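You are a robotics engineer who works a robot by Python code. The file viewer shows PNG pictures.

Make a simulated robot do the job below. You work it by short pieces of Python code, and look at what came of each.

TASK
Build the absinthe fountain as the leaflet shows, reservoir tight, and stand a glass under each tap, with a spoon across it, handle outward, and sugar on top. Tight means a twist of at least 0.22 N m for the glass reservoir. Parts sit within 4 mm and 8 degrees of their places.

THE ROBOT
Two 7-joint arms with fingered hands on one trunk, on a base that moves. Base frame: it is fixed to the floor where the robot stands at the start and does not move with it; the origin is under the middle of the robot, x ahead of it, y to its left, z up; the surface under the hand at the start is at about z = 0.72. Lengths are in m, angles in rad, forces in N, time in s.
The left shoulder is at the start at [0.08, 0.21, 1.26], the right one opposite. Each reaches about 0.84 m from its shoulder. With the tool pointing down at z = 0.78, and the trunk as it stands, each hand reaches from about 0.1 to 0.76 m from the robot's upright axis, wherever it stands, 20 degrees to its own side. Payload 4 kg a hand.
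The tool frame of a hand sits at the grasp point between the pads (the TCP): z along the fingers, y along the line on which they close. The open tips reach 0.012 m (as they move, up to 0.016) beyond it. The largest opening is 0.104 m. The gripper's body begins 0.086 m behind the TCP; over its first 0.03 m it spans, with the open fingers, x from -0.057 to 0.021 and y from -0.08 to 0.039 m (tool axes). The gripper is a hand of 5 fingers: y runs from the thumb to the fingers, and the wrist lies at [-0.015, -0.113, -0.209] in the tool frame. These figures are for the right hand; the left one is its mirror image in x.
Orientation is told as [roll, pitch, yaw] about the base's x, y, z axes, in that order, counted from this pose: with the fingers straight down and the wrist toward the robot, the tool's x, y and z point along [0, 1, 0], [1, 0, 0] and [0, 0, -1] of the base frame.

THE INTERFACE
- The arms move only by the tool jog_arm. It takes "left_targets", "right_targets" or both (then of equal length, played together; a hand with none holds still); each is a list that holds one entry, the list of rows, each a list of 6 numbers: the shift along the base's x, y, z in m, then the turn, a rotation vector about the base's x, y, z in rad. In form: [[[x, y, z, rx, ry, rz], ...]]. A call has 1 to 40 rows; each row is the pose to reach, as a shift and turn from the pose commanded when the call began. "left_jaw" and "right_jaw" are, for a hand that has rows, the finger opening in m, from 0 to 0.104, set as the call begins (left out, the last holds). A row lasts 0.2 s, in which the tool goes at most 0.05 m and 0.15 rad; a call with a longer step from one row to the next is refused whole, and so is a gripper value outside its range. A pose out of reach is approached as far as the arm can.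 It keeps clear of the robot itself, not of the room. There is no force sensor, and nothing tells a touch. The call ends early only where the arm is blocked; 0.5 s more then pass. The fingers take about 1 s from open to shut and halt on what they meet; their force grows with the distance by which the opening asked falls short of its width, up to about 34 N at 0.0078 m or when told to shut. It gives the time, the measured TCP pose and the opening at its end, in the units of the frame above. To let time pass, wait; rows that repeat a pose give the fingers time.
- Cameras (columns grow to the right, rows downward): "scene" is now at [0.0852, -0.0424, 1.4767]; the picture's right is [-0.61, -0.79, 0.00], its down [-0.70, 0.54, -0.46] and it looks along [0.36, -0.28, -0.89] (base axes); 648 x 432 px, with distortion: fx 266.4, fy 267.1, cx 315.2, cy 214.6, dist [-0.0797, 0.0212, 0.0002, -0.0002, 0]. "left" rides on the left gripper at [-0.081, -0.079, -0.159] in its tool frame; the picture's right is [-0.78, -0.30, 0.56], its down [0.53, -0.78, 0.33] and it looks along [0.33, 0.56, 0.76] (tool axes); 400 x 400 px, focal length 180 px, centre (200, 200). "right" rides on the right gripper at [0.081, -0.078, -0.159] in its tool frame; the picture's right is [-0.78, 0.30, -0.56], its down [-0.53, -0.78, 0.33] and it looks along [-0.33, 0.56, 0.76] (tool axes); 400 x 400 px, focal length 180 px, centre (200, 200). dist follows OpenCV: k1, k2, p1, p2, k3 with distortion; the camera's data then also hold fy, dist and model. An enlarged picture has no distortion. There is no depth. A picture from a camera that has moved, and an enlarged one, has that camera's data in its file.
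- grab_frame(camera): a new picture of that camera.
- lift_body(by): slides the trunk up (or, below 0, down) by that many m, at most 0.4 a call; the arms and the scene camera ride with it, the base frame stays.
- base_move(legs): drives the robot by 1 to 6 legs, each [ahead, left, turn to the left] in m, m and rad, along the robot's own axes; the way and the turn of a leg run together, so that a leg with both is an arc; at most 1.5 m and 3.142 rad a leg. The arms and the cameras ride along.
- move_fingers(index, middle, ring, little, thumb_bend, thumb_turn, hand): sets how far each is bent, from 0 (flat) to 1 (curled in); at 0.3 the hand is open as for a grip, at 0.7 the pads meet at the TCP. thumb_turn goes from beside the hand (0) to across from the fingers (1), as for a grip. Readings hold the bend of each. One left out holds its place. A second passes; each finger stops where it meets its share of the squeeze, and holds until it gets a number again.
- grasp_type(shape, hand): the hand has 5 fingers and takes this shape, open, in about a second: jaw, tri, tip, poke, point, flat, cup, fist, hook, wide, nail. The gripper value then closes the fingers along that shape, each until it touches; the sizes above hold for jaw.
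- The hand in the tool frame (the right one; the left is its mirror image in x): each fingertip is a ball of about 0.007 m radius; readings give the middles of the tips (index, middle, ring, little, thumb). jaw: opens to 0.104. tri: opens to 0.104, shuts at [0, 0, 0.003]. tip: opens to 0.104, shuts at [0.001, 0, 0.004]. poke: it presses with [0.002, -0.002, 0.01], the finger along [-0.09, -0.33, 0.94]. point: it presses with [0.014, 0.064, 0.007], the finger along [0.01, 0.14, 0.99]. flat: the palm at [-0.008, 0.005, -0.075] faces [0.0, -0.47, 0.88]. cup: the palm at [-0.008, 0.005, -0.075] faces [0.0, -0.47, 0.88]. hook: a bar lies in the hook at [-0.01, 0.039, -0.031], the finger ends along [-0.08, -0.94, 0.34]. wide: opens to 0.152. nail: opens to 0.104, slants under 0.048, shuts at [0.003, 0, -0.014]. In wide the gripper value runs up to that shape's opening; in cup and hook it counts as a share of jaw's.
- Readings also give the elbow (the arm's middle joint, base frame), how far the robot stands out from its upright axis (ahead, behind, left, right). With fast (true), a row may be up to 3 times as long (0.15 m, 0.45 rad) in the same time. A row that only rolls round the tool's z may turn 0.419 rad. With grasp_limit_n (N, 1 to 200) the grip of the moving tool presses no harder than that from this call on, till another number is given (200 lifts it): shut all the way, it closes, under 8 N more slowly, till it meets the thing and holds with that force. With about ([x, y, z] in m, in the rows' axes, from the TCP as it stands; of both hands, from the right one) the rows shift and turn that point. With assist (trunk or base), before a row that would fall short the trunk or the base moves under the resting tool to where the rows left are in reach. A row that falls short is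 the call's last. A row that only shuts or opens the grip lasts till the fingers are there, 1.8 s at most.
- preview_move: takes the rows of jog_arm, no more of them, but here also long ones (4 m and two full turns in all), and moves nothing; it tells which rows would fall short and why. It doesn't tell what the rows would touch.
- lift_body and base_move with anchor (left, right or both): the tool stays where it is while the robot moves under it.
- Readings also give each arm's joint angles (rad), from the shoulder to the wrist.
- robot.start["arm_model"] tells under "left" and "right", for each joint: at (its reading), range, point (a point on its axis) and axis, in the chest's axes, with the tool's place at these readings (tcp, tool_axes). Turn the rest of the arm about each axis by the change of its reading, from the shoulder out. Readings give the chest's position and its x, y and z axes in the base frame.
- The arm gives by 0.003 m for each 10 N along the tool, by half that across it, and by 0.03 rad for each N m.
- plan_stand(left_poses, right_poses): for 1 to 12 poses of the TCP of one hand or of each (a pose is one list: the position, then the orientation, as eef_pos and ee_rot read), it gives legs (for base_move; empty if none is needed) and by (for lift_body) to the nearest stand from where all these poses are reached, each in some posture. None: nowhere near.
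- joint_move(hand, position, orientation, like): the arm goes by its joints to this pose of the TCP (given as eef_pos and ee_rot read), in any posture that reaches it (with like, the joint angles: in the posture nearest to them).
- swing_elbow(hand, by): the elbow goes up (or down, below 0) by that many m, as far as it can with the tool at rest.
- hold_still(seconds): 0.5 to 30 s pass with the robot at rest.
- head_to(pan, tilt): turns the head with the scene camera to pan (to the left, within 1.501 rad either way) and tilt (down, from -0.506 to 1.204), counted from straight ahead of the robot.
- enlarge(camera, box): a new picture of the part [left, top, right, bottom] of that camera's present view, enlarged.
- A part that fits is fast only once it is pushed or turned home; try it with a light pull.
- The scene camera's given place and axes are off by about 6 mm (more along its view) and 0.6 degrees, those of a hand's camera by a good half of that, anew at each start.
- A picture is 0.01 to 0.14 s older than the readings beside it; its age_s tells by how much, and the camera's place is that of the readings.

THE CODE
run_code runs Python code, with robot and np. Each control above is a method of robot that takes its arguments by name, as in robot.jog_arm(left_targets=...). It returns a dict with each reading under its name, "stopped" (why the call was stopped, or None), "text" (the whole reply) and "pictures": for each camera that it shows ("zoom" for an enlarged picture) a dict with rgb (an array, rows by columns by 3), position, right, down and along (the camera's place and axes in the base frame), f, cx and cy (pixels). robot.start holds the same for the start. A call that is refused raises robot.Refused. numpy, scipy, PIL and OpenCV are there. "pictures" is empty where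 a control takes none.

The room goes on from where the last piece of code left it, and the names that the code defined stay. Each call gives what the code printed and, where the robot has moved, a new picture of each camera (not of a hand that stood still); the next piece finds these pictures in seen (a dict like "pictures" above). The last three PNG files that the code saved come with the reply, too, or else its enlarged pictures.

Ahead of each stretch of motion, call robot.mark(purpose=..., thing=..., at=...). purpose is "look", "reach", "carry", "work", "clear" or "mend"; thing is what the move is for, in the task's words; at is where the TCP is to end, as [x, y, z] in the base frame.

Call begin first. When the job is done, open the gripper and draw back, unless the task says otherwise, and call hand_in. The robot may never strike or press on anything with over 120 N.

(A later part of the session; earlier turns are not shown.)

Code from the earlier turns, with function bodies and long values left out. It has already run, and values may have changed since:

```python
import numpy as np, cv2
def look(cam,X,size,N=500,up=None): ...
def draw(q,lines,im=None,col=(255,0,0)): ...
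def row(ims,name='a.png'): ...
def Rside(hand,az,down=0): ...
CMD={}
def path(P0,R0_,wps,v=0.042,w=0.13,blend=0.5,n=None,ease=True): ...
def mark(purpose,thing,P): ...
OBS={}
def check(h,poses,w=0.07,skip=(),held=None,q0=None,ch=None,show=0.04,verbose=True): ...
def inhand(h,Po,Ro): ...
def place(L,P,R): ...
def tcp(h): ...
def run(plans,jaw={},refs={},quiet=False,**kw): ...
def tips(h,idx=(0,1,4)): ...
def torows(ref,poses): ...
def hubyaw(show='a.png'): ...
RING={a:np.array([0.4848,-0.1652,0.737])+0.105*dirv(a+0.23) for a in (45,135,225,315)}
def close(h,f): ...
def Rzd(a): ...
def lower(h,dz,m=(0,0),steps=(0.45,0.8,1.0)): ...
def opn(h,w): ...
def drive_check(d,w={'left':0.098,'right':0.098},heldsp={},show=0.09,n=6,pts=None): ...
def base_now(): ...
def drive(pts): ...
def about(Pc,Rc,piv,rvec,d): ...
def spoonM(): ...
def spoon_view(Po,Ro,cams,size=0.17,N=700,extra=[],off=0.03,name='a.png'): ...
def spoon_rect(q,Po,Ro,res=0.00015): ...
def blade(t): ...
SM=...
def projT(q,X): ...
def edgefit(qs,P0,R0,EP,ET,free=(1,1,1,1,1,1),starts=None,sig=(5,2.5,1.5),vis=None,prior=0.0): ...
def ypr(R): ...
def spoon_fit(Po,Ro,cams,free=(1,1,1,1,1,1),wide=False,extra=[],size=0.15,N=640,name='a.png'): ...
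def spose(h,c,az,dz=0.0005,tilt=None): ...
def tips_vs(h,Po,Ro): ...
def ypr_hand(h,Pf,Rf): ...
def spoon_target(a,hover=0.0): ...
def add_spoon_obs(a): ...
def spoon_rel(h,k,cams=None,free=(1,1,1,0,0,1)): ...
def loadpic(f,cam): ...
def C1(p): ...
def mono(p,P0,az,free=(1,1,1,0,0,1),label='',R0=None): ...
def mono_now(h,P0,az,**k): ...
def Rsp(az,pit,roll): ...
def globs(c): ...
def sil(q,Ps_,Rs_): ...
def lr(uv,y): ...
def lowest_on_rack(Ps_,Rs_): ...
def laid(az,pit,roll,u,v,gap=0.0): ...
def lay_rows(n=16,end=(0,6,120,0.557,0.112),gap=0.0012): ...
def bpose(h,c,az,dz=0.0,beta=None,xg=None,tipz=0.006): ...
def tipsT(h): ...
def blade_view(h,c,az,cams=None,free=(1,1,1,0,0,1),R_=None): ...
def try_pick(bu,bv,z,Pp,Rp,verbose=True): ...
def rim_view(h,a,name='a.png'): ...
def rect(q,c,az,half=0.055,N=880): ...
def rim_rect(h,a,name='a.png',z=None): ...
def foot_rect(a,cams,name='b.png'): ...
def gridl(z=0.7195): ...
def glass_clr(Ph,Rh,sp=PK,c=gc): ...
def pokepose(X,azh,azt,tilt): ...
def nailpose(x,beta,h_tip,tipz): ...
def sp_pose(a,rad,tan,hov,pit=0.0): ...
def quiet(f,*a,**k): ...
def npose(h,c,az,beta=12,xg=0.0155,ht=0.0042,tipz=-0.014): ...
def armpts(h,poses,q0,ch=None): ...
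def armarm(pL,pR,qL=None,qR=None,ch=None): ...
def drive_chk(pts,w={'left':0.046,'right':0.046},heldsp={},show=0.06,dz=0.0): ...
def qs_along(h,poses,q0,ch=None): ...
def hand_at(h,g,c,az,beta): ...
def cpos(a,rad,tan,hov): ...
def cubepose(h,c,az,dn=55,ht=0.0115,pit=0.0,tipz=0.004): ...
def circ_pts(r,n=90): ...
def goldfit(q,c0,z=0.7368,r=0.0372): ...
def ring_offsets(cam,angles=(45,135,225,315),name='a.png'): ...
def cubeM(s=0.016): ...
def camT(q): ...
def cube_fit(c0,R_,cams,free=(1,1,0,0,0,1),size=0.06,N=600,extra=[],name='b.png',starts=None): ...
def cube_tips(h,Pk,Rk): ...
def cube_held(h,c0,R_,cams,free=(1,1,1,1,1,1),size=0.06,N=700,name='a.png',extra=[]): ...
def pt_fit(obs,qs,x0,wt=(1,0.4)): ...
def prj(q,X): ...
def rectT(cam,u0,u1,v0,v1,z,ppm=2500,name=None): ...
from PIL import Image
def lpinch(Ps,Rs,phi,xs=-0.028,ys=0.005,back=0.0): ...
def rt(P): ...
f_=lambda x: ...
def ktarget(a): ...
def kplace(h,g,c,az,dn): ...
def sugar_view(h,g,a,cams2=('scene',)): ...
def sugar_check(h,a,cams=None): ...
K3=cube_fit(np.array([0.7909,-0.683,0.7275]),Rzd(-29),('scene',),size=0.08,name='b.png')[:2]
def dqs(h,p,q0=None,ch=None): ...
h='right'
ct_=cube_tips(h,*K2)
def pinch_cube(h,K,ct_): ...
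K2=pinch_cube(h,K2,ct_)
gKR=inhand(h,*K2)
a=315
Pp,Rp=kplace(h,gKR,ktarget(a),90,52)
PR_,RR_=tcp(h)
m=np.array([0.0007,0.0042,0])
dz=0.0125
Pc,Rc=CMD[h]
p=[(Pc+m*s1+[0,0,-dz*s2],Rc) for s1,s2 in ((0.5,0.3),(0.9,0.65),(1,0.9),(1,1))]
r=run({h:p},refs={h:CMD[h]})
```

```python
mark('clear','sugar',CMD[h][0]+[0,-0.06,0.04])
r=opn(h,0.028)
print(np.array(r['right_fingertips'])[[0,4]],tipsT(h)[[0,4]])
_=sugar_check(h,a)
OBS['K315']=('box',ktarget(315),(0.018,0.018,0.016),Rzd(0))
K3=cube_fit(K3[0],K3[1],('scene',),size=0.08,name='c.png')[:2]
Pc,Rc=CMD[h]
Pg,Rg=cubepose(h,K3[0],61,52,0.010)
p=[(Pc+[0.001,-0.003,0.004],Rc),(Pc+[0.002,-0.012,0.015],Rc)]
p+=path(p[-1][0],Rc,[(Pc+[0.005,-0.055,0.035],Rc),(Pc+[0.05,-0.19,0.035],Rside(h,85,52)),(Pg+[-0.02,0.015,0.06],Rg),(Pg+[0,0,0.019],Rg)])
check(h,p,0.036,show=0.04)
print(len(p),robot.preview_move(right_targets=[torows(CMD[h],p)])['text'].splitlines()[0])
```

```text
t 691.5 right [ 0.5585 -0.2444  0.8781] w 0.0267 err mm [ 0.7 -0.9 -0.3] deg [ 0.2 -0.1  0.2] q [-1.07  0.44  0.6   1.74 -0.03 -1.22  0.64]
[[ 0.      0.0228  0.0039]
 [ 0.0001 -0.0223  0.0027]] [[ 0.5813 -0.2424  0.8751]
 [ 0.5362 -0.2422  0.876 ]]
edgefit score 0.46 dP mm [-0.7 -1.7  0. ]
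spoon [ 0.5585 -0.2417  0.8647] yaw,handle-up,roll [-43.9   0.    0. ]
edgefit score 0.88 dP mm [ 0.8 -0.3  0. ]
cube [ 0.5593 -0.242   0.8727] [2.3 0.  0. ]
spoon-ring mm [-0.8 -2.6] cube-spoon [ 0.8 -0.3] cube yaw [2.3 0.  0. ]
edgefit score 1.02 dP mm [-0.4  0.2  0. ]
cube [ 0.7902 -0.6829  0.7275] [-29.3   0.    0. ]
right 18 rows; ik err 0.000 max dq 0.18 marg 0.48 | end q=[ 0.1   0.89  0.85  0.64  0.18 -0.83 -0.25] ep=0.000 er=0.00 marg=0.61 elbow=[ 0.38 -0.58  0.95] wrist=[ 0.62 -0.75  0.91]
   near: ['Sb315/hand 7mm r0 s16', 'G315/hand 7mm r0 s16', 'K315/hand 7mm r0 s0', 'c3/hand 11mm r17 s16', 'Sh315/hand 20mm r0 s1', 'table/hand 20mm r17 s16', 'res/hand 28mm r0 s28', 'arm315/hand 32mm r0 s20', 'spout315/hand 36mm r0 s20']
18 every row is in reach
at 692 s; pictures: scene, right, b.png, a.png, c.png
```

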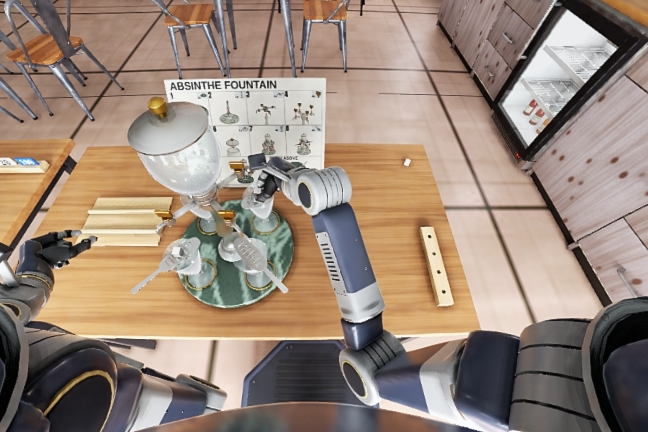

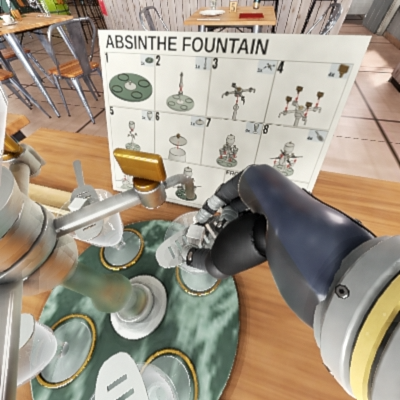

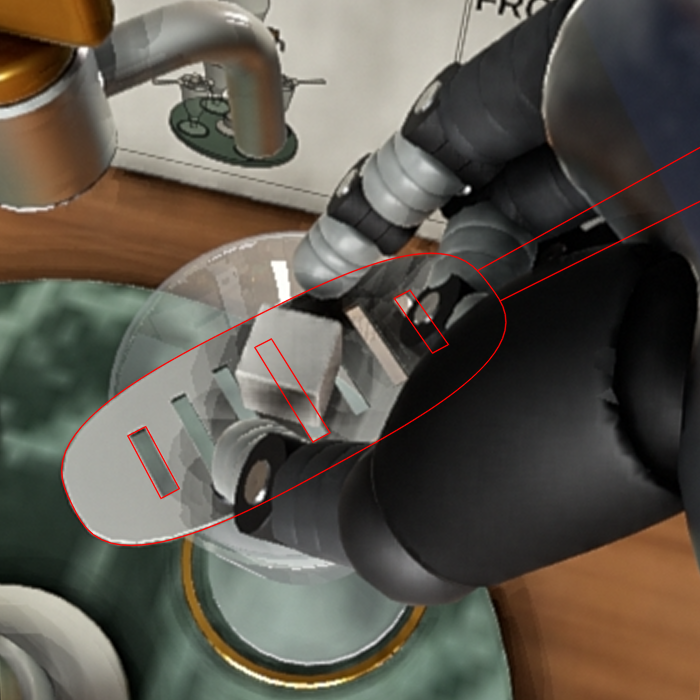

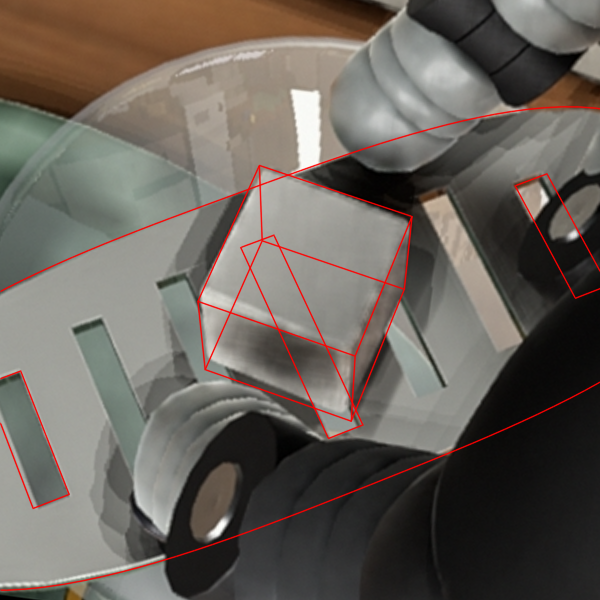

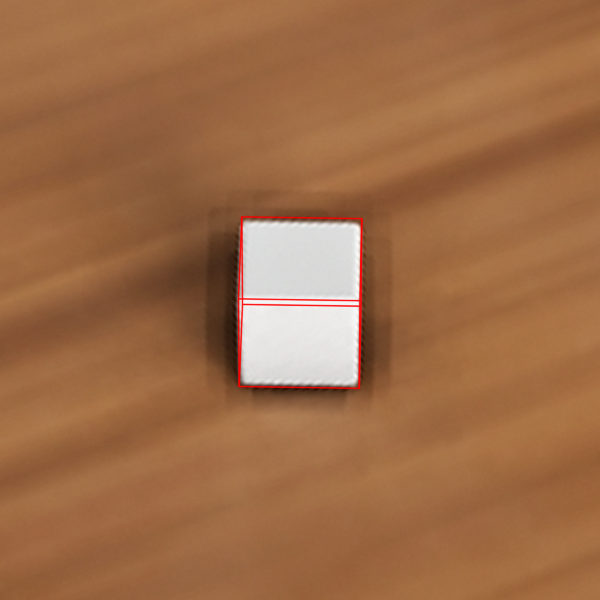

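```python
mark('reach','sugar',Pg)
r=run({h:p},refs={h:CMD[h]})
K3=cube_fit(K3[0],K3[1],(h,),extra=tips(h,(0,4)),name='a.png')[:2]; ct_=cube_tips(h,*K3)
```

```text
t 695.6 right [ 0.7899 -0.6839  0.753 ] w 0.0261 err mm [0.8 1.1 1.4] deg [ 0.2 -0.3  0.2] q [ 0.08  0.87  0.83  0.69  0.2  -0.85 -0.24]
edgefit score 0.71 dP mm [ 1.4 -0.7  0. ]
cube [ 0.7916 -0.6835  0.7275] [-27.2   0.    0. ]
tips rel cube (fwd,y,up) mm [[1.8, 20.3, 22.5], [0.6, -23.6, 23.4]] mid [ 1.2 -1.7 23. ]
at 696 s; pictures: scene, right, a.png
```

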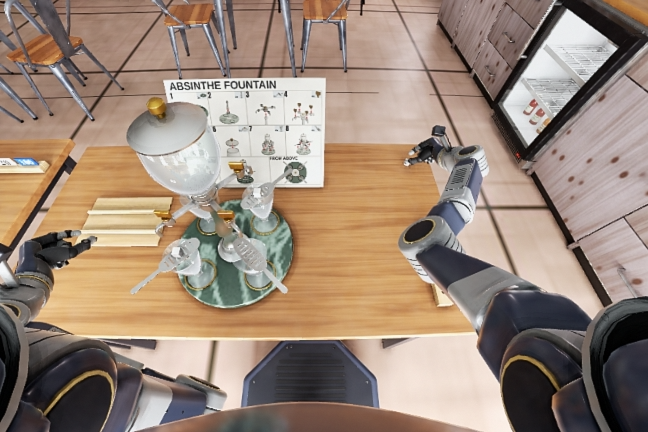

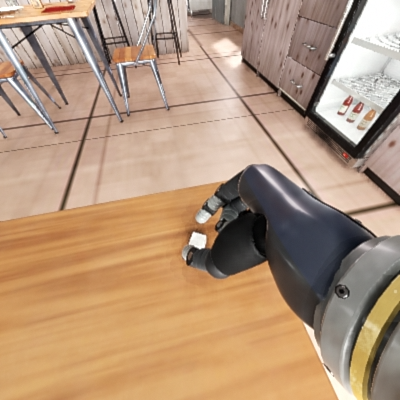

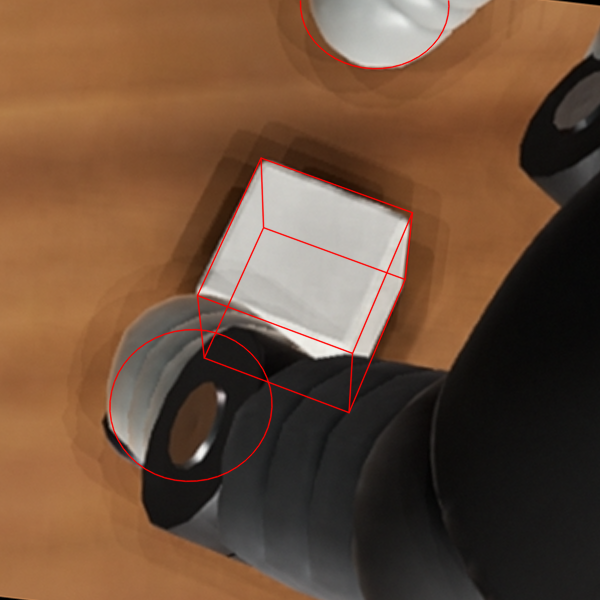

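```python
ct2=(ct_[0]+np.array([0,0.0008,-0.0009]),ct_[1],ct_[2])
K3=pinch_cube(h,K3,ct2)
gKR=inhand(h,*K3); OBS.pop('c3',None)
a=225
Pp,Rp=kplace(h,gKR,ktarget(a),90,52); PR_,RR_=tcp(h)
p=path(PR_,RR_,[(PR_+[-0.005,0,0.05],RR_),(Pp+[0.07,-0.18,0.04],Rp),(Pp+[0,-0.035,0.028],Rp),(Pp+[0,-0.005,0.013],Rp)])
check(h,p,0.02,show=0.04)
print(robot.preview_move(right_targets=[torows(tcp(h),p)])['text'].splitlines()[0])
```

```text
t 697.3 right [ 0.7907 -0.686   0.7325] w 0.0263 err mm [0.8 0.4 0.8] deg [ 0.1 -0.3  0.2] q [ 0.12  0.87  0.83  0.59  0.23 -0.78 -0.3 ]
tips rel cube (fwd,y,up) mm [[0.3, 22.0, 2.0], [-0.6, -21.1, 2.9]] mid [-0.1  0.5  2.4]
t 698.0 right [ 0.7905 -0.6849  0.7318] w 0.0077 err mm [0.7 1.4 0.1] deg [ 0.1 -0.2  0.2] q [ 0.12  0.87  0.83  0.59  0.23 -0.78 -0.3 ]
[[ 0.0012  0.0115  0.0047]
 [-0.0081 -0.0043 -0.0466]
 [ 0.0012 -0.0159  0.0038]]
edgefit score 0.87 dP mm [0.1 0.5 0. ]
cube [ 0.7917 -0.683   0.7275] [-30.9   0.    0. ]
tips rel cube (fwd,y,up) mm [[1.6, 11.4, 1.4], [1.1, -16.0, 2.1]] mid [ 1.3 -2.3  1.7]
right 18 rows; ik err 0.000 max dq 0.20 marg 0.28 | end q=[-1.23  0.08  0.35  2.15 -0.13 -1.33  1.02] ep=0.000 er=0.00 marg=0.42 elbow=[ 0.15 -0.56  0.85] wrist=[ 0.3  -0.39  1.05]
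   near: ['table/hand 11mm r0 s16', 'Sb225/hand 14mm r17 s16', 'G225/hand 15mm r17 s16', 'Sh225/hand 24mm r16 s16', 'arm225/hand 31mm r17 s20', 'spout225/hand 34mm r17 s18']
every row is in reach
at 698 s; pictures: scene, right, b.png
```

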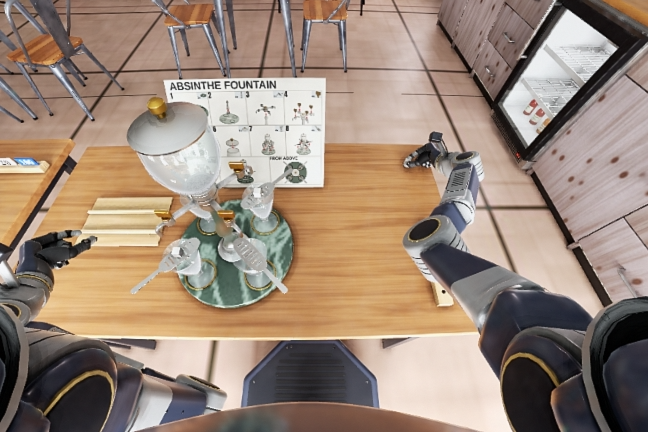

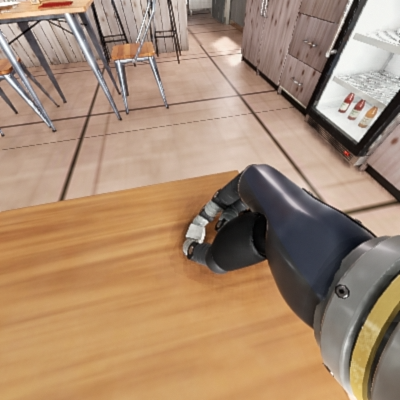

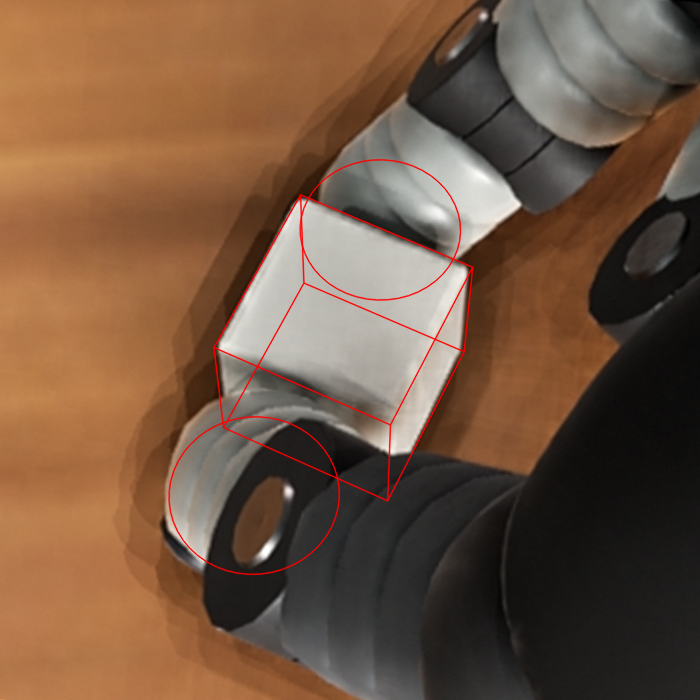

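```python
mark('carry','sugar',Pp)
r=run({h:p})
print(np.array(r['right_fingertips'])[[0,4]],tipsT(h)[[0,4]])
Ps,Rs,Pk,Rk=sugar_view(h,gKR,a)
_=ring_offsets('right',angles=(225,),name='c.png')
```

```text
t 702.7 right [ 0.4093 -0.2487  0.8902] w 0.0114 err mm [-1.5 -1.8  0.1] deg [ 0.   0.4 -0.2] q [-1.21  0.07  0.32  2.15 -0.14 -1.34  1.03]
[[ 0.0011  0.0108  0.0033]
 [ 0.0007 -0.0154  0.0031]] [[ 0.4199 -0.2454  0.8882]
 [ 0.3938 -0.2468  0.8883]]
edgefit score 0.38 dP mm [ 0.  -0.4  0. ]
spoon [ 0.4104 -0.239   0.8647] yaw,handle-up,roll [-134.3    0.     0. ]
edgefit score 0.76 dP mm [-0.2  0.   0. ]
cube [ 0.4091 -0.2465  0.8858] [ 2.1 -0.5 -0.2]
spoon-ring mm [-0.4  0.7] cube(FK)-spoon [-1.1 -7.5 13.1] cube(fit)-spoon [-1.3 -7.5 13.1] cube yaw [ 2.1 -0.5 -0.2]
225 ring off u,v mm [1.8 0.7] score 0.49
at 703 s; pictures: scene, right, b.png, a.png, c.png
```

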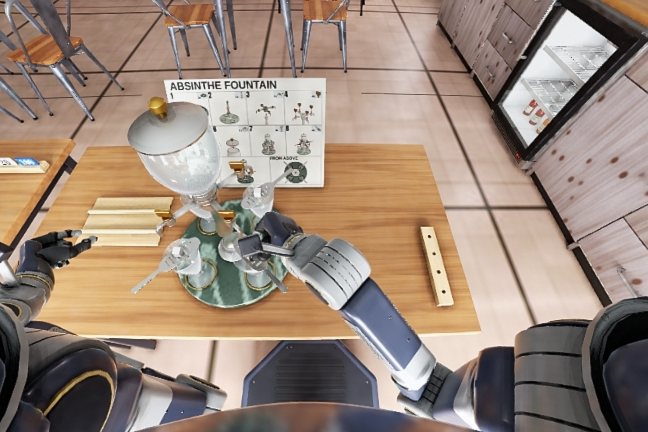

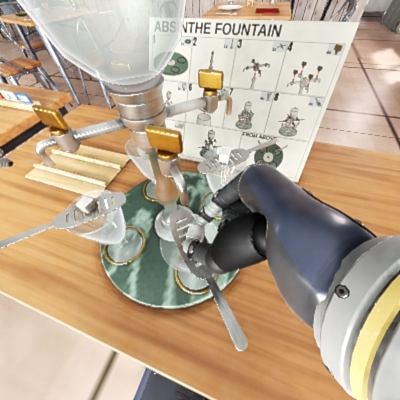

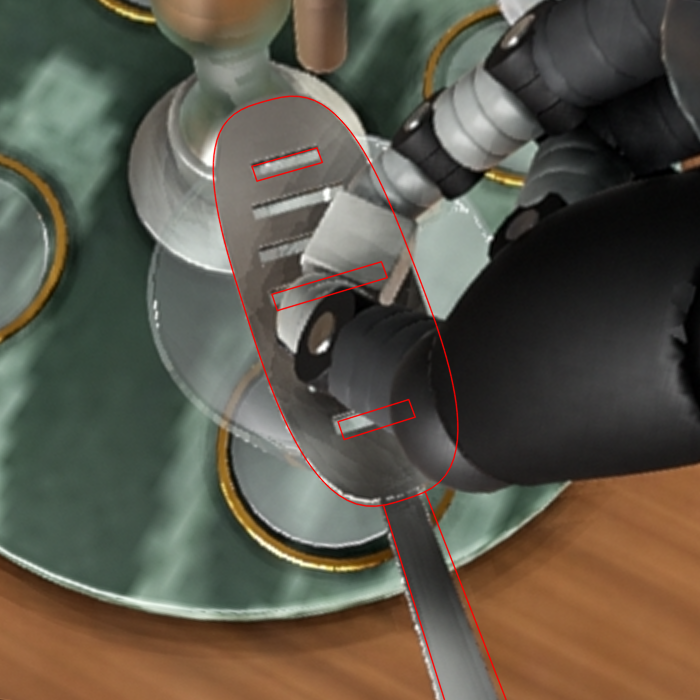

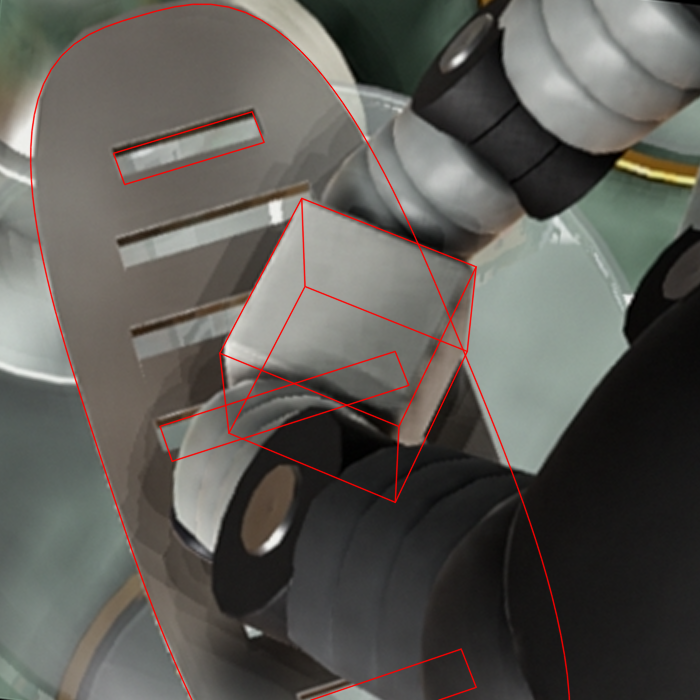

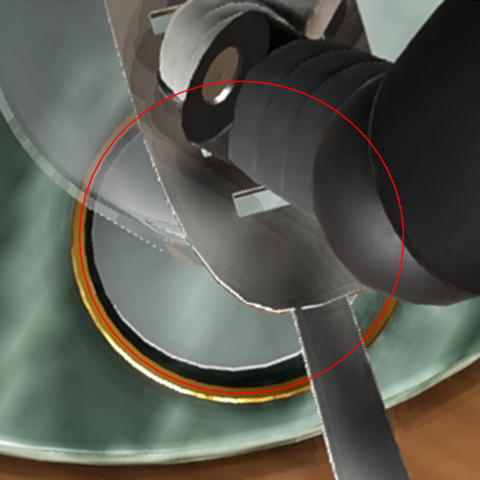

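```python
m=np.array([0.0015,0.0073,0]); dz=0.0113
Pc,Rc=CMD[h]
p=[(Pc+m*s1+[0,0,-dz*s2],Rc) for s1,s2 in ((0.5,0.3),(0.9,0.65),(1,0.9),(1,1))]
r=run({h:p},refs={h:CMD[h]})
Ps,Rs,Pk,Rk=sugar_view(h,gKR,a); print(tipsT(h)[[0,4]])
```

```text
t 703.8 right [ 0.4122 -0.2412  0.8782] w 0.0114 err mm [-0.1 -1.6 -0.5] deg [-0.1  0.4 -0.1] q [-1.22  0.07  0.31  2.11 -0.15 -1.3   1.05]
edgefit score 0.40 dP mm [ 0.1 -0.9  0. ]
spoon [ 0.4105 -0.2396  0.8647] yaw,handle-up,roll [-134.2    0.     0. ]
edgefit score 0.79 dP mm [-0.2  0.1  0. ]
cube [ 0.4121 -0.2389  0.8738] [ 2.4 -0.5 -0.3]
spoon-ring mm [-0.3  0.2] cube(FK)-spoon [1.7 0.5 1.1] cube(fit)-spoon [1.5 0.6 1.1] cube yaw [ 2.4 -0.5 -0.3]
[[ 0.4229 -0.238   0.8762]
 [ 0.3967 -0.2394  0.8763]]
at 704 s; pictures: scene, right, b.png, a.png
```

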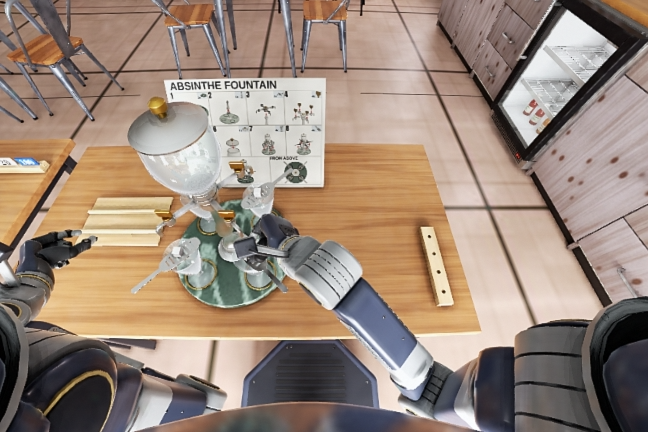

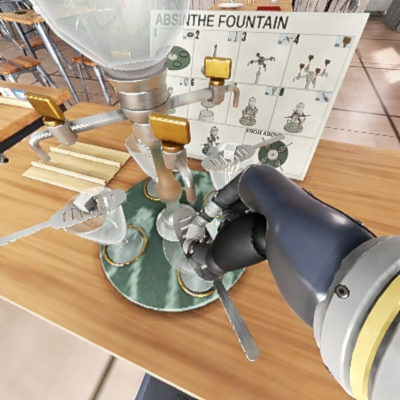

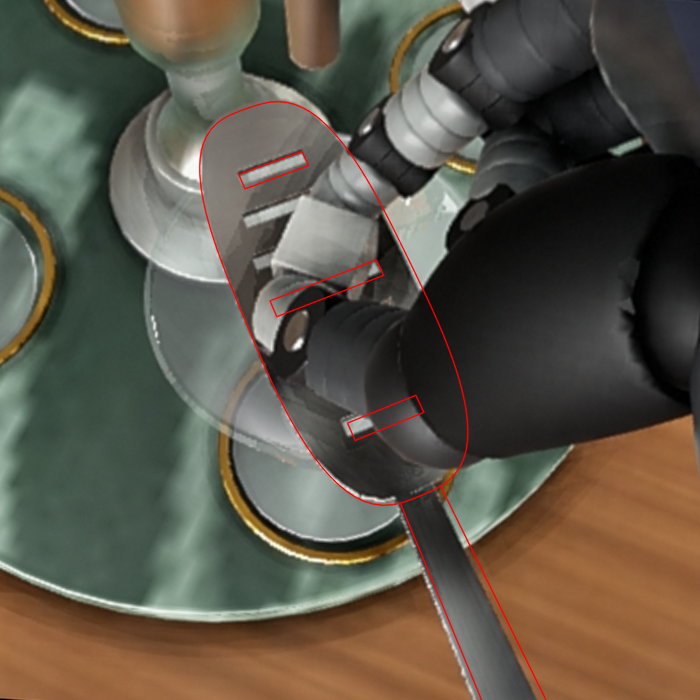

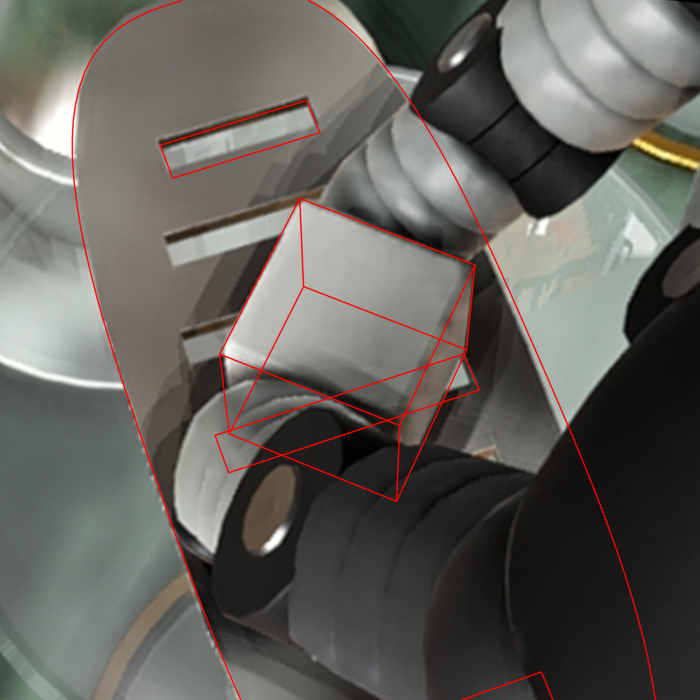

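```python
mark('clear','sugar',CMD[h][0]+[0,-0.2,0.05])
r=opn(h,0.028)
print(np.array(r['right_fingertips'])[[0,4]],tipsT(h)[[0,4]])
_=sugar_check(h,a)
OBS['K225']=('box',ktarget(225),(0.018,0.018,0.016),Rzd(0))
Pc,Rc=CMD[h]
p=[(Pc+[0,-0.003,0.004],Rc),(Pc+[0,-0.012,0.015],Rc)]
p+=path(p[-1][0],Rc,[(Pc+[0.003,-0.055,0.036],Rc),(Pc+[0.03,-0.17,0.04],Rside(h,85,48)),(np.array([0.46,-0.55,0.91]),Rside(h,65,40))])
check(h,p,0.028,show=0.04)
print(len(p),robot.preview_move(right_targets=[torows(CMD[h],p)])['text'].splitlines()[0])
```

```text
t 705.3 right [ 0.4122 -0.2414  0.8785] w 0.0274 err mm [-0.1 -1.7 -0.3] deg [-0.   0.3 -0.2] q [-1.22  0.07  0.31  2.11 -0.15 -1.3   1.05]
[[-0.0001  0.0213  0.0044]
 [ 0.0007 -0.0221  0.0025]] [[ 0.4334 -0.238   0.8748]
 [ 0.39   -0.2401  0.8771]]
edgefit score 0.41 dP mm [ 0.6 -0.   0. ]
spoon [ 0.411  -0.2387  0.8647] yaw,handle-up,roll [-135.    0.    0.]
edgefit score 0.90 dP mm [-0.4  0.4  0. ]
cube [ 0.4106 -0.2383  0.8727] [3.2 0.  0. ]
spoon-ring mm [0.2 1.1] cube-spoon [-0.4  0.4] cube yaw [3.2 0.  0. ]
right 12 rows; ik err 0.000 max dq 0.15 marg 0.15 | end q=[-0.55 -0.48  0.9   2.36  0.88 -1.08  0.61] ep=0.000 er=0.00 marg=0.21 elbow=[ 0.02 -0.63  0.89] wrist=[ 0.29 -0.66  1.03]
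   near: ['K225/hand 2mm r0 s16', 'Sb225/hand 6mm r0 s16', 'G225/hand 7mm r0 s16', 'Sh225/hand 24mm r0 s17', 'arm225/hand 29mm r0 s20', 'spout225/hand 32mm r0 s20']
12 every row is in reach
at 705 s; pictures: scene, right, b.png, a.png
```

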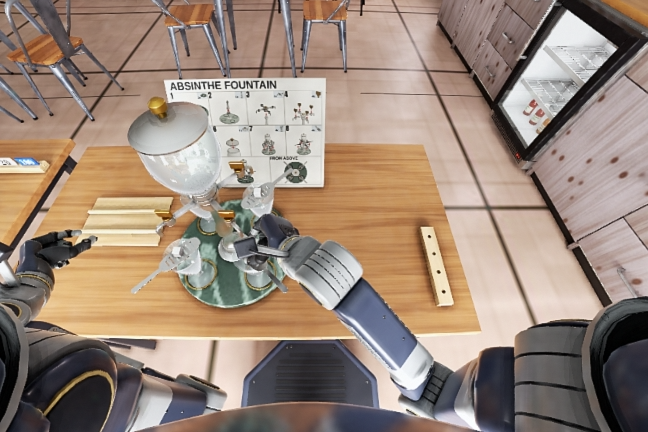

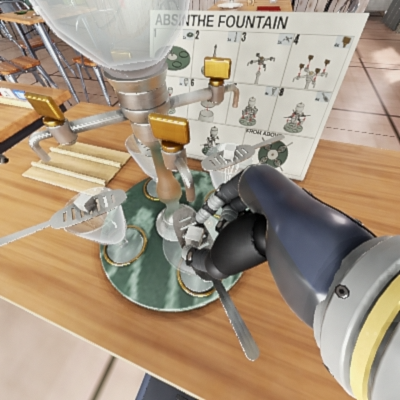

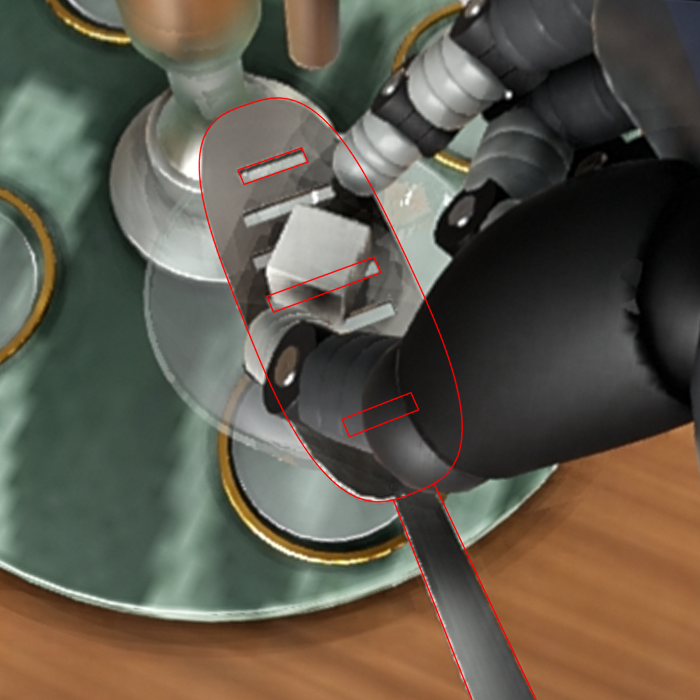

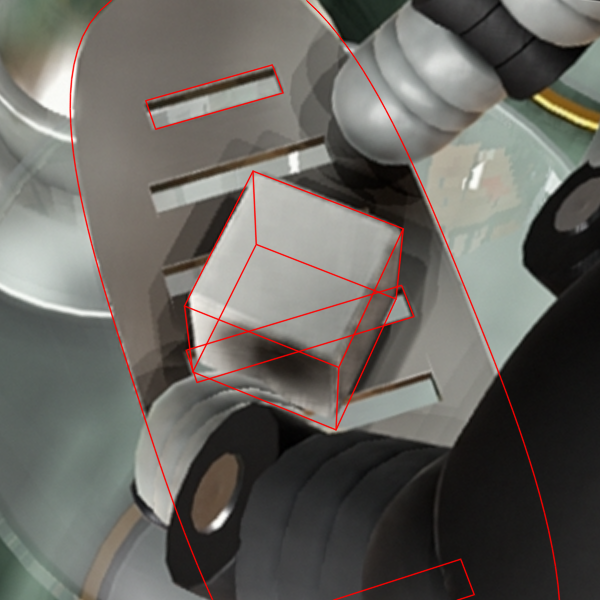

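```python
p=[(Pc+[0,-0.003,0.004],Rc),(Pc+[0,-0.012,0.015],Rc)]
p+=path(p[-1][0],Rc,[(Pc+[0.003,-0.055,0.036],Rc),(Pc+[0.03,-0.16,0.04],Rside(h,88,48)),(np.array([0.49,-0.50,0.915]),Rside(h,85,38))])
check(h,p,0.028,show=0.04)
pv=robot.preview_move(right_targets=[torows(CMD[h],p)])['text']; print(pv.splitlines()[0])
if pv.startswith('every row'):
    mark('clear','sugar',p[-1][0])
    r=run({h:p},refs={h:CMD[h]})
    q2=look('scene',np.r_[0.4848,-0.1652,0.93],0.5,1400); row([draw(q2,[])],'a.png')
    row([draw(look('right',np.r_[0.4848,-0.1652,0.93],0.5,900),[]),draw(look('left',np.r_[0.4848,-0.1652,0.93],0.5,900),[])],'b.png')
```

```text
right 11 rows; ik err 0.000 max dq 0.20 marg 0.20 | end q=[-0.58  0.04  1.02  2.14  0.91 -1.57  0.25] ep=0.000 er=0.00 marg=0.43 elbow=[ 0.15 -0.55  0.85] wrist=[ 0.36 -0.66  1.03]
   near: ['K225/hand 2mm r0 s16', 'Sb225/hand 6mm r0 s16', 'G225/hand 7mm r0 s16', 'Sh225/hand 24mm r0 s17', 'arm225/hand 29mm r0 s20', 'spout225/hand 32mm r0 s20']
every row is in reach
t 708.8 right [ 0.4901 -0.5014  0.912 ] w 0.0274 err mm [ 0.1 -1.4 -3. ] deg [-0.3 -0.   0.1] q [-0.62  0.02  1.05  2.14  0.91 -1.56  0.24]
at 709 s; pictures: scene, right, a.png, b.png
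```

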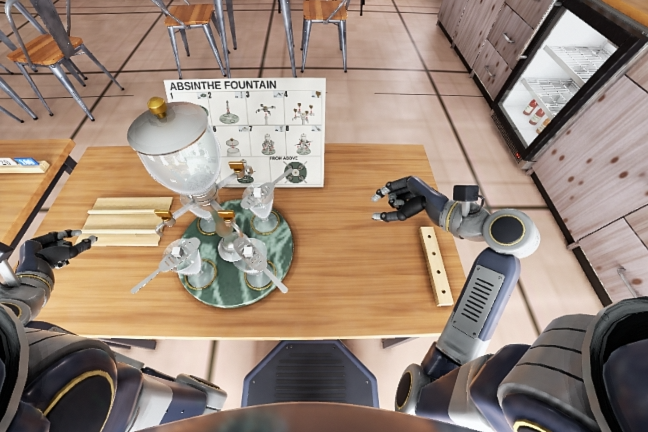

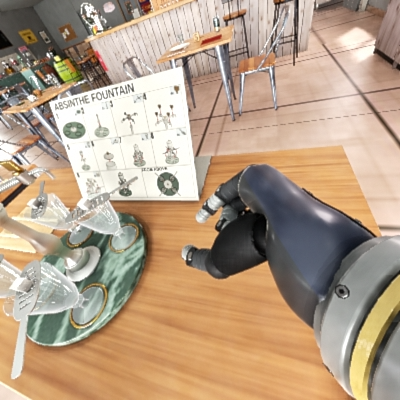

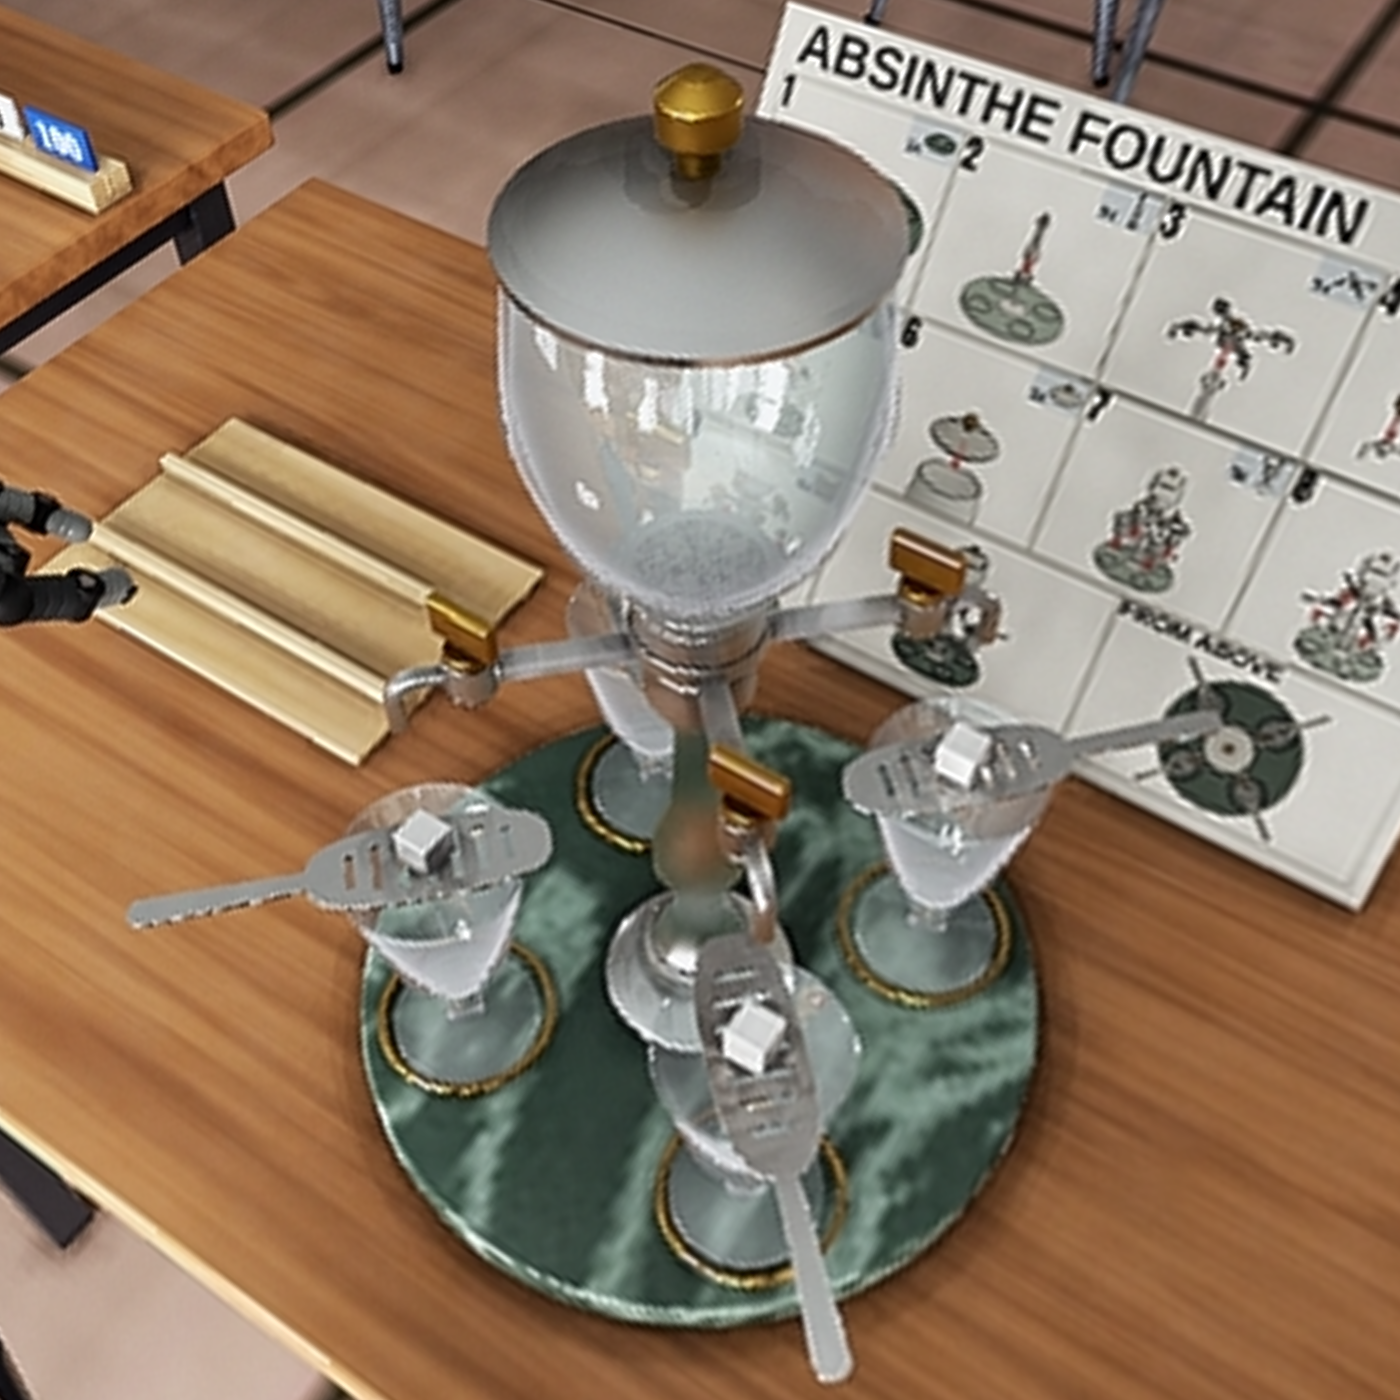

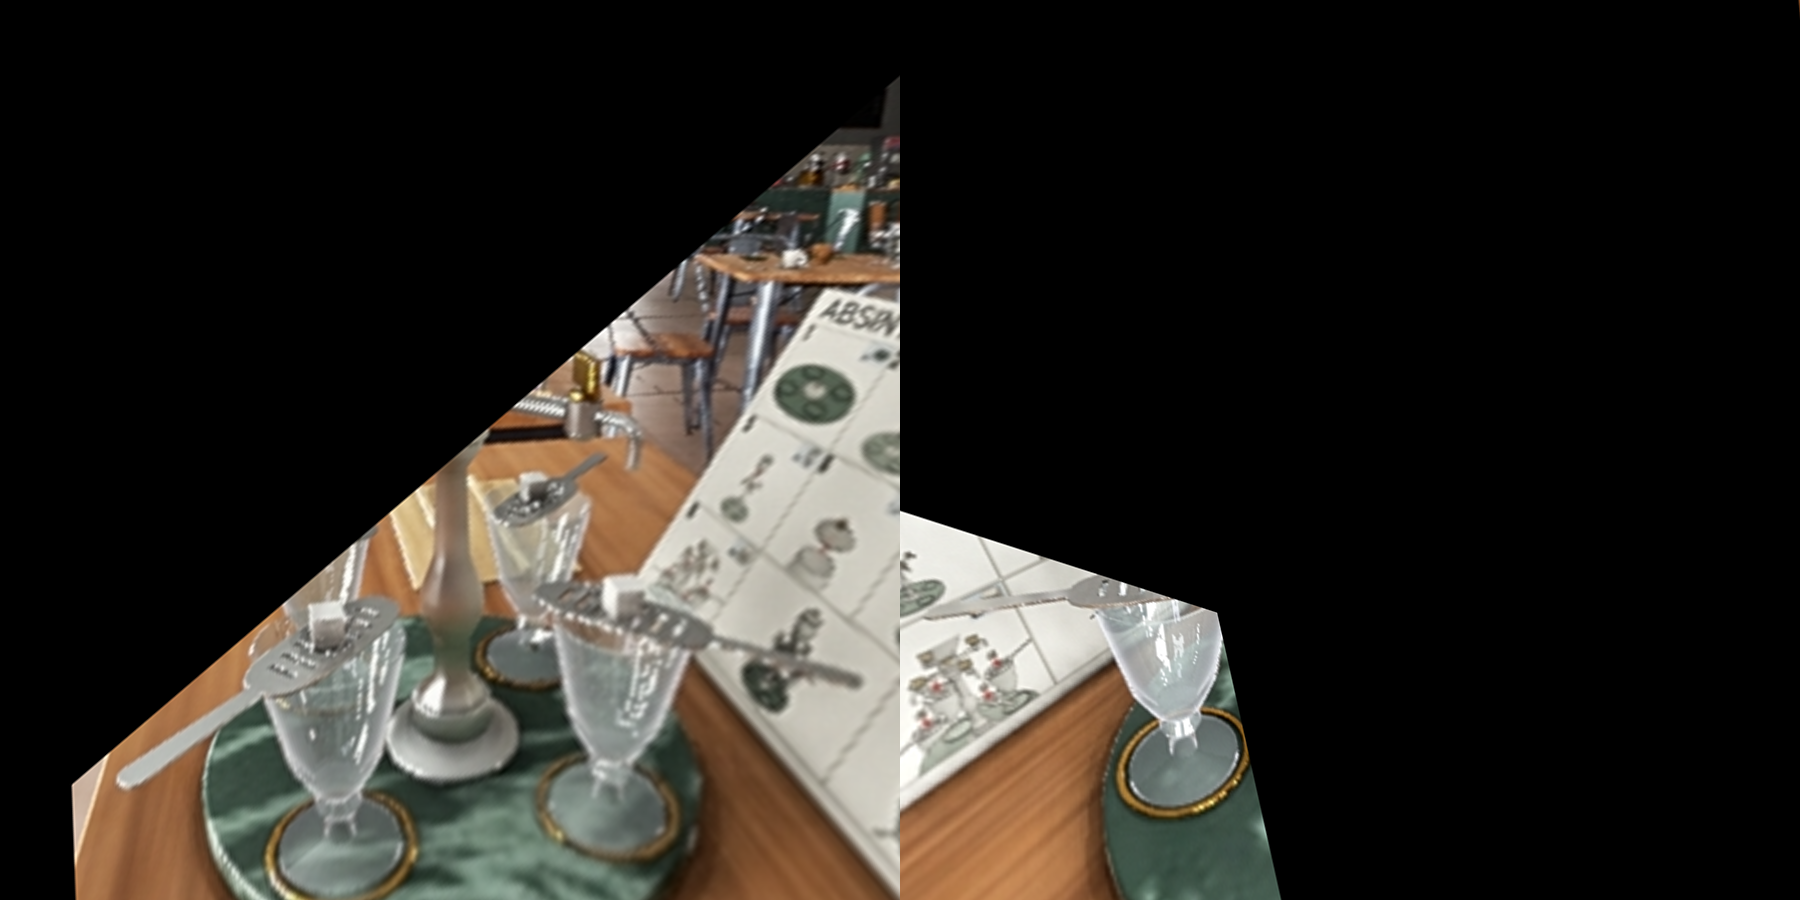

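```python
try: print('hub',hubyaw())
except Exception as e: print('hubyaw',e)
off=ring_offsets('scene',angles=(135,225,315),name='c.png')
ims=[]
for a in (135,225,315):
    Ps,Rs,qq=spoon_fit(spoon_target(a)[0],Rzd(a+0.23),('scene',),free=(1,1,0,0,0,1),size=0.16,N=640,name='b.png')
    Pk,Rk=cube_fit(Ps+[0,0,0.008],Rzd(0),('scene',),name='b.png')[:2]
    print(a,'spoon-RING',np.round((Ps-RING[a])[:2]*1e3,1),'cube-spoon',np.round((Pk-Ps)[:2]*1e3,1))
    ims.append(draw(qq[0],place(SM,Ps,Rs)))
row(ims,'b.png')
z=robot.enlarge(camera='scene',box=[215,70,335,195])['pictures']['zoom']['rgb']
Image.fromarray(z).resize((z.shape[1]*2,z.shape[0]*2),Image.LANCZOS).save('a.png')
```

```text
hub [{'position': array([ 0.1317, -0.6843,  1.0727]), 'right': array([ 0.8106, -0.5856,  0.    ]), 'down': array([-0.1491, -0.2063, -0.9671]), 'along': array([ 0.5664,  0.7839, -0.2545]), 'f': np.float64(1302.3622749823294), 'cx': 400.0, 'cy': 400.0, 'rgb': array([[[ 0,  0,  0],
        [ 0,  0,  0],
        [ 0,  0,  0],
        ...,
        [ 0,  0,  0],
        [ 0,  0,  0],
        [ 0,  0,  0]],

       [[ 0,  0,  0],
        [ 0,  0,  0],
        [ 0,  0,  0],
        ...,
        [ 0,  0,  0],
        [ 0,  0,  0],
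        [ 0,  0,  0]],

       [[ 0,  0,  0],
        [ 0,  0,  0],
        [ 0,  0,  0],
        ...,
        [ 0,  0,  0],
        [ 0,  0,  0],
        [ 0,  0,  0]],

       ...,

       [[ 0,  0,  0],
        [ 0,  0,  0],
        [ 0,  0,  0],
        ...,
        [75, 75, 69],
        [73, 73, 68],
        [76, 76, 70]],

       [[ 0,  0,  0],
        [ 0,  0,  0],
        [ 0,  0,  0],
        ...,
        [83, 83, 77],
        [83, 83, 77],
        [84, 84, 78]],

       [[ 0,  0,  0],
        [ 0,  0,  0],
        [ 0,  0,  0],
        ...,
        [96, 96, 90],
        [95, 96, 89],
        [97, 97, 91]]], shape=(800, 800, 3), dtype=uint8), 'raw': {'position': array([ 0.1308, -0.6859,  1.0735]), 'right': array([-0.1947, -0.9449, -0.2632]), 'down': array([-0.71  ,  0.3208, -0.6269]), 'along': array([ 0.6768,  0.0649, -0.7333]), 'f': 284.3, 'cx': 316.2, 'cy': 200.8, 'age_s': 0.099, 'rgb': array([[[ 63,  61,  58],
        [ 50,  49,  45],
        [ 39,  38,  34],
        ...,
        [ 80,  61,  56],
        [ 97,  70,  61],
        [128,  95,  83]],

       [[ 49,  47,  43],
        [ 47,  45,  41],
        [ 49,  46,  42],
        ...,
        [116,  91,  82],
        [123,  94,  82],
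        [131,  97,  83]],

       [[ 78,  73,  69],
        [ 76,  71,  67],
        [ 70,  62,  58],
        ...,
        [124,  95,  82],
        [127,  95,  82],
        [130,  96,  82]],

       ...,

       [[169, 110,  67],
        [170, 113,  69],
        [171, 114,  69],
        ...,
        [152,  97,  59],
        [153,  98,  60],
        [153,  97,  59]],

       [[168, 111,  68],
        [169, 112,  68],
        [170, 113,  69],
        ...,
        [155, 101,  62],
        [156, 101,  62],
        [156, 100,  61]],

       [[168, 113,  69],
        [169, 113,  69],
        [170, 113,  69],
        ...,
        [155, 102,  62],
        [159, 105,  65],
        [159, 104,  63]]], shape=(400, 400, 3), dtype=uint8), 'cam': 'right'}}, {'position': array([ 0.3452, -0.0618,  1.0312]), 'right': array([-0.9959, -0.0899,  0.    ]), 'down': array([-0.0199,  0.2203, -0.9752]), 'along': array([ 0.0877, -0.9713, -0.2212]), 'f': np.float64(920.7425897891751), 'cx': 400.0, 'cy': 400.0, 'rgb': array([[[  0,   0,   0],
        [  0,   0,   0],
        [  0,   0,   0],
        ...,
        [  0,   0,   0],
        [  0,   0,   0],
        [  0,   0,   0]],

       [[  0,   0,   0],
        [  0,   0,   0],
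        [  0,   0,   0],
        ...,
        [  0,   0,   0],
        [  0,   0,   0],
        [  0,   0,   0]],

       [[  0,   0,   0],
        [  0,   0,   0],
        [  0,   0,   0],
        ...,
        [  0,   0,   0],
        [  0,   0,   0],
        [  0,   0,   0]],

       ...,

       [[165, 174, 174],
        [161, 170, 170],
        [157, 167, 167],
        ...,
        [  0,   0,   0],
        [  0,   0,   0],
        [  0,   0,   0]],

       [[169, 179, 178],
        [164, 174, 174],
        [160, 170, 170],
        ...,
        [  0,   0,   0],
        [  0,   0,   0],
        [  0,   0,   0]],

       [[172, 182, 181],
        [168, 177, 177],
        [162, 172, 172],
        ...,
        [  0,   0,   0],
        [  0,   0,   0],
        [  0,   0,   0]]], shape=(800, 800, 3), dtype=uint8), 'raw': {'position': array([ 0.3467, -0.0636,  1.0293]), 'right': array([ 0.4335, -0.8459,  0.3107]), 'down': array([-0.5714, -0.5247, -0.6311]), 'along': array([ 0.6968,  0.096 , -0.7108]), 'f': 179.8, 'cx': 200.0, 'cy': 200.0, 'age_s': 0.093, 'rgb': array([[[199, 134,  77],
        [189, 112,  55],
        [197, 112,  53],
        ...,
        [247, 182, 134],
        [251, 171, 134],
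        [185,  86,  63]],

       [[255, 224, 166],
        [208, 138,  80],
        [193, 111,  52],
        ...,
        [243, 173, 130],
        [224, 137, 110],
        [193,  88,  77]],

       [[255, 223, 167],
        [200, 137,  80],
        [188, 109,  51],
        ...,
        [224, 148, 114],
        [196, 105,  90],
        [233, 132, 132]],

       ...,

       [[116, 119, 119],
        [ 59,  60,  59],
        [ 57,  57,  55],
        ...,
        [178, 175, 173],
        [178, 176, 173],
        [177, 176, 173]],

       [[118, 121, 122],
        [ 65,  67,  66],
        [ 54,  55,  53],
        ...,
        [180, 178, 177],
        [181, 179, 178],
        [176, 175, 173]],

       [[116, 119, 120],
        [100, 102, 101],
        [ 66,  66,  65],
        ...,
        [184, 183, 182],
        [181, 181, 179],
        [179, 178, 177]]], shape=(400, 400, 3), dtype=uint8), 'cam': 'left'}}]
135 ring off u,v mm [0.1 0.5] score 0.90
225 ring off u,v mm [0.1 0.2] score 0.79
315 ring off u,v mm [0.2 0.1] score 0.93
edgefit score 0.65 dP mm [-2.9 -1.7  0. ]
spoon [ 0.4074 -0.0931  0.8647] yaw,handle-up,roll [136.8   0.    0. ]
edgefit score 0.87 dP mm [0.4 0.8 0. ]
cube [ 0.4078 -0.0923  0.8727] [-0.6  0.   0. ]
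135 spoon-RING [-2.9 -1.8] cube-spoon [0.4 0.8]
edgefit score 0.57 dP mm [-2.2  0.1  0. ]
spoon [ 0.4082 -0.2386  0.8647] yaw,handle-up,roll [-135.2    0.     0. ]
edgefit score 1.01 dP mm [0.3 0.5 0. ]
cube [ 0.4086 -0.2381  0.8727] [2.8 0.  0. ]
225 spoon-RING [-2.6  1.2] cube-spoon [0.3 0.5]
edgefit score 0.68 dP mm [-3.1 -0.8  0. ]
spoon [ 0.5561 -0.2408  0.8647] yaw,handle-up,roll [-43.4   0.    0. ]
edgefit score 0.86 dP mm [ 0.2 -0.3  0. ]
cube [ 0.5563 -0.2412  0.8727] [-1.1  0.   0. ]
315 spoon-RING [-3.2 -1.7] cube-spoon [ 0.2 -0.3]
at 709 s; pictures: c.png, b.png, a.png
```

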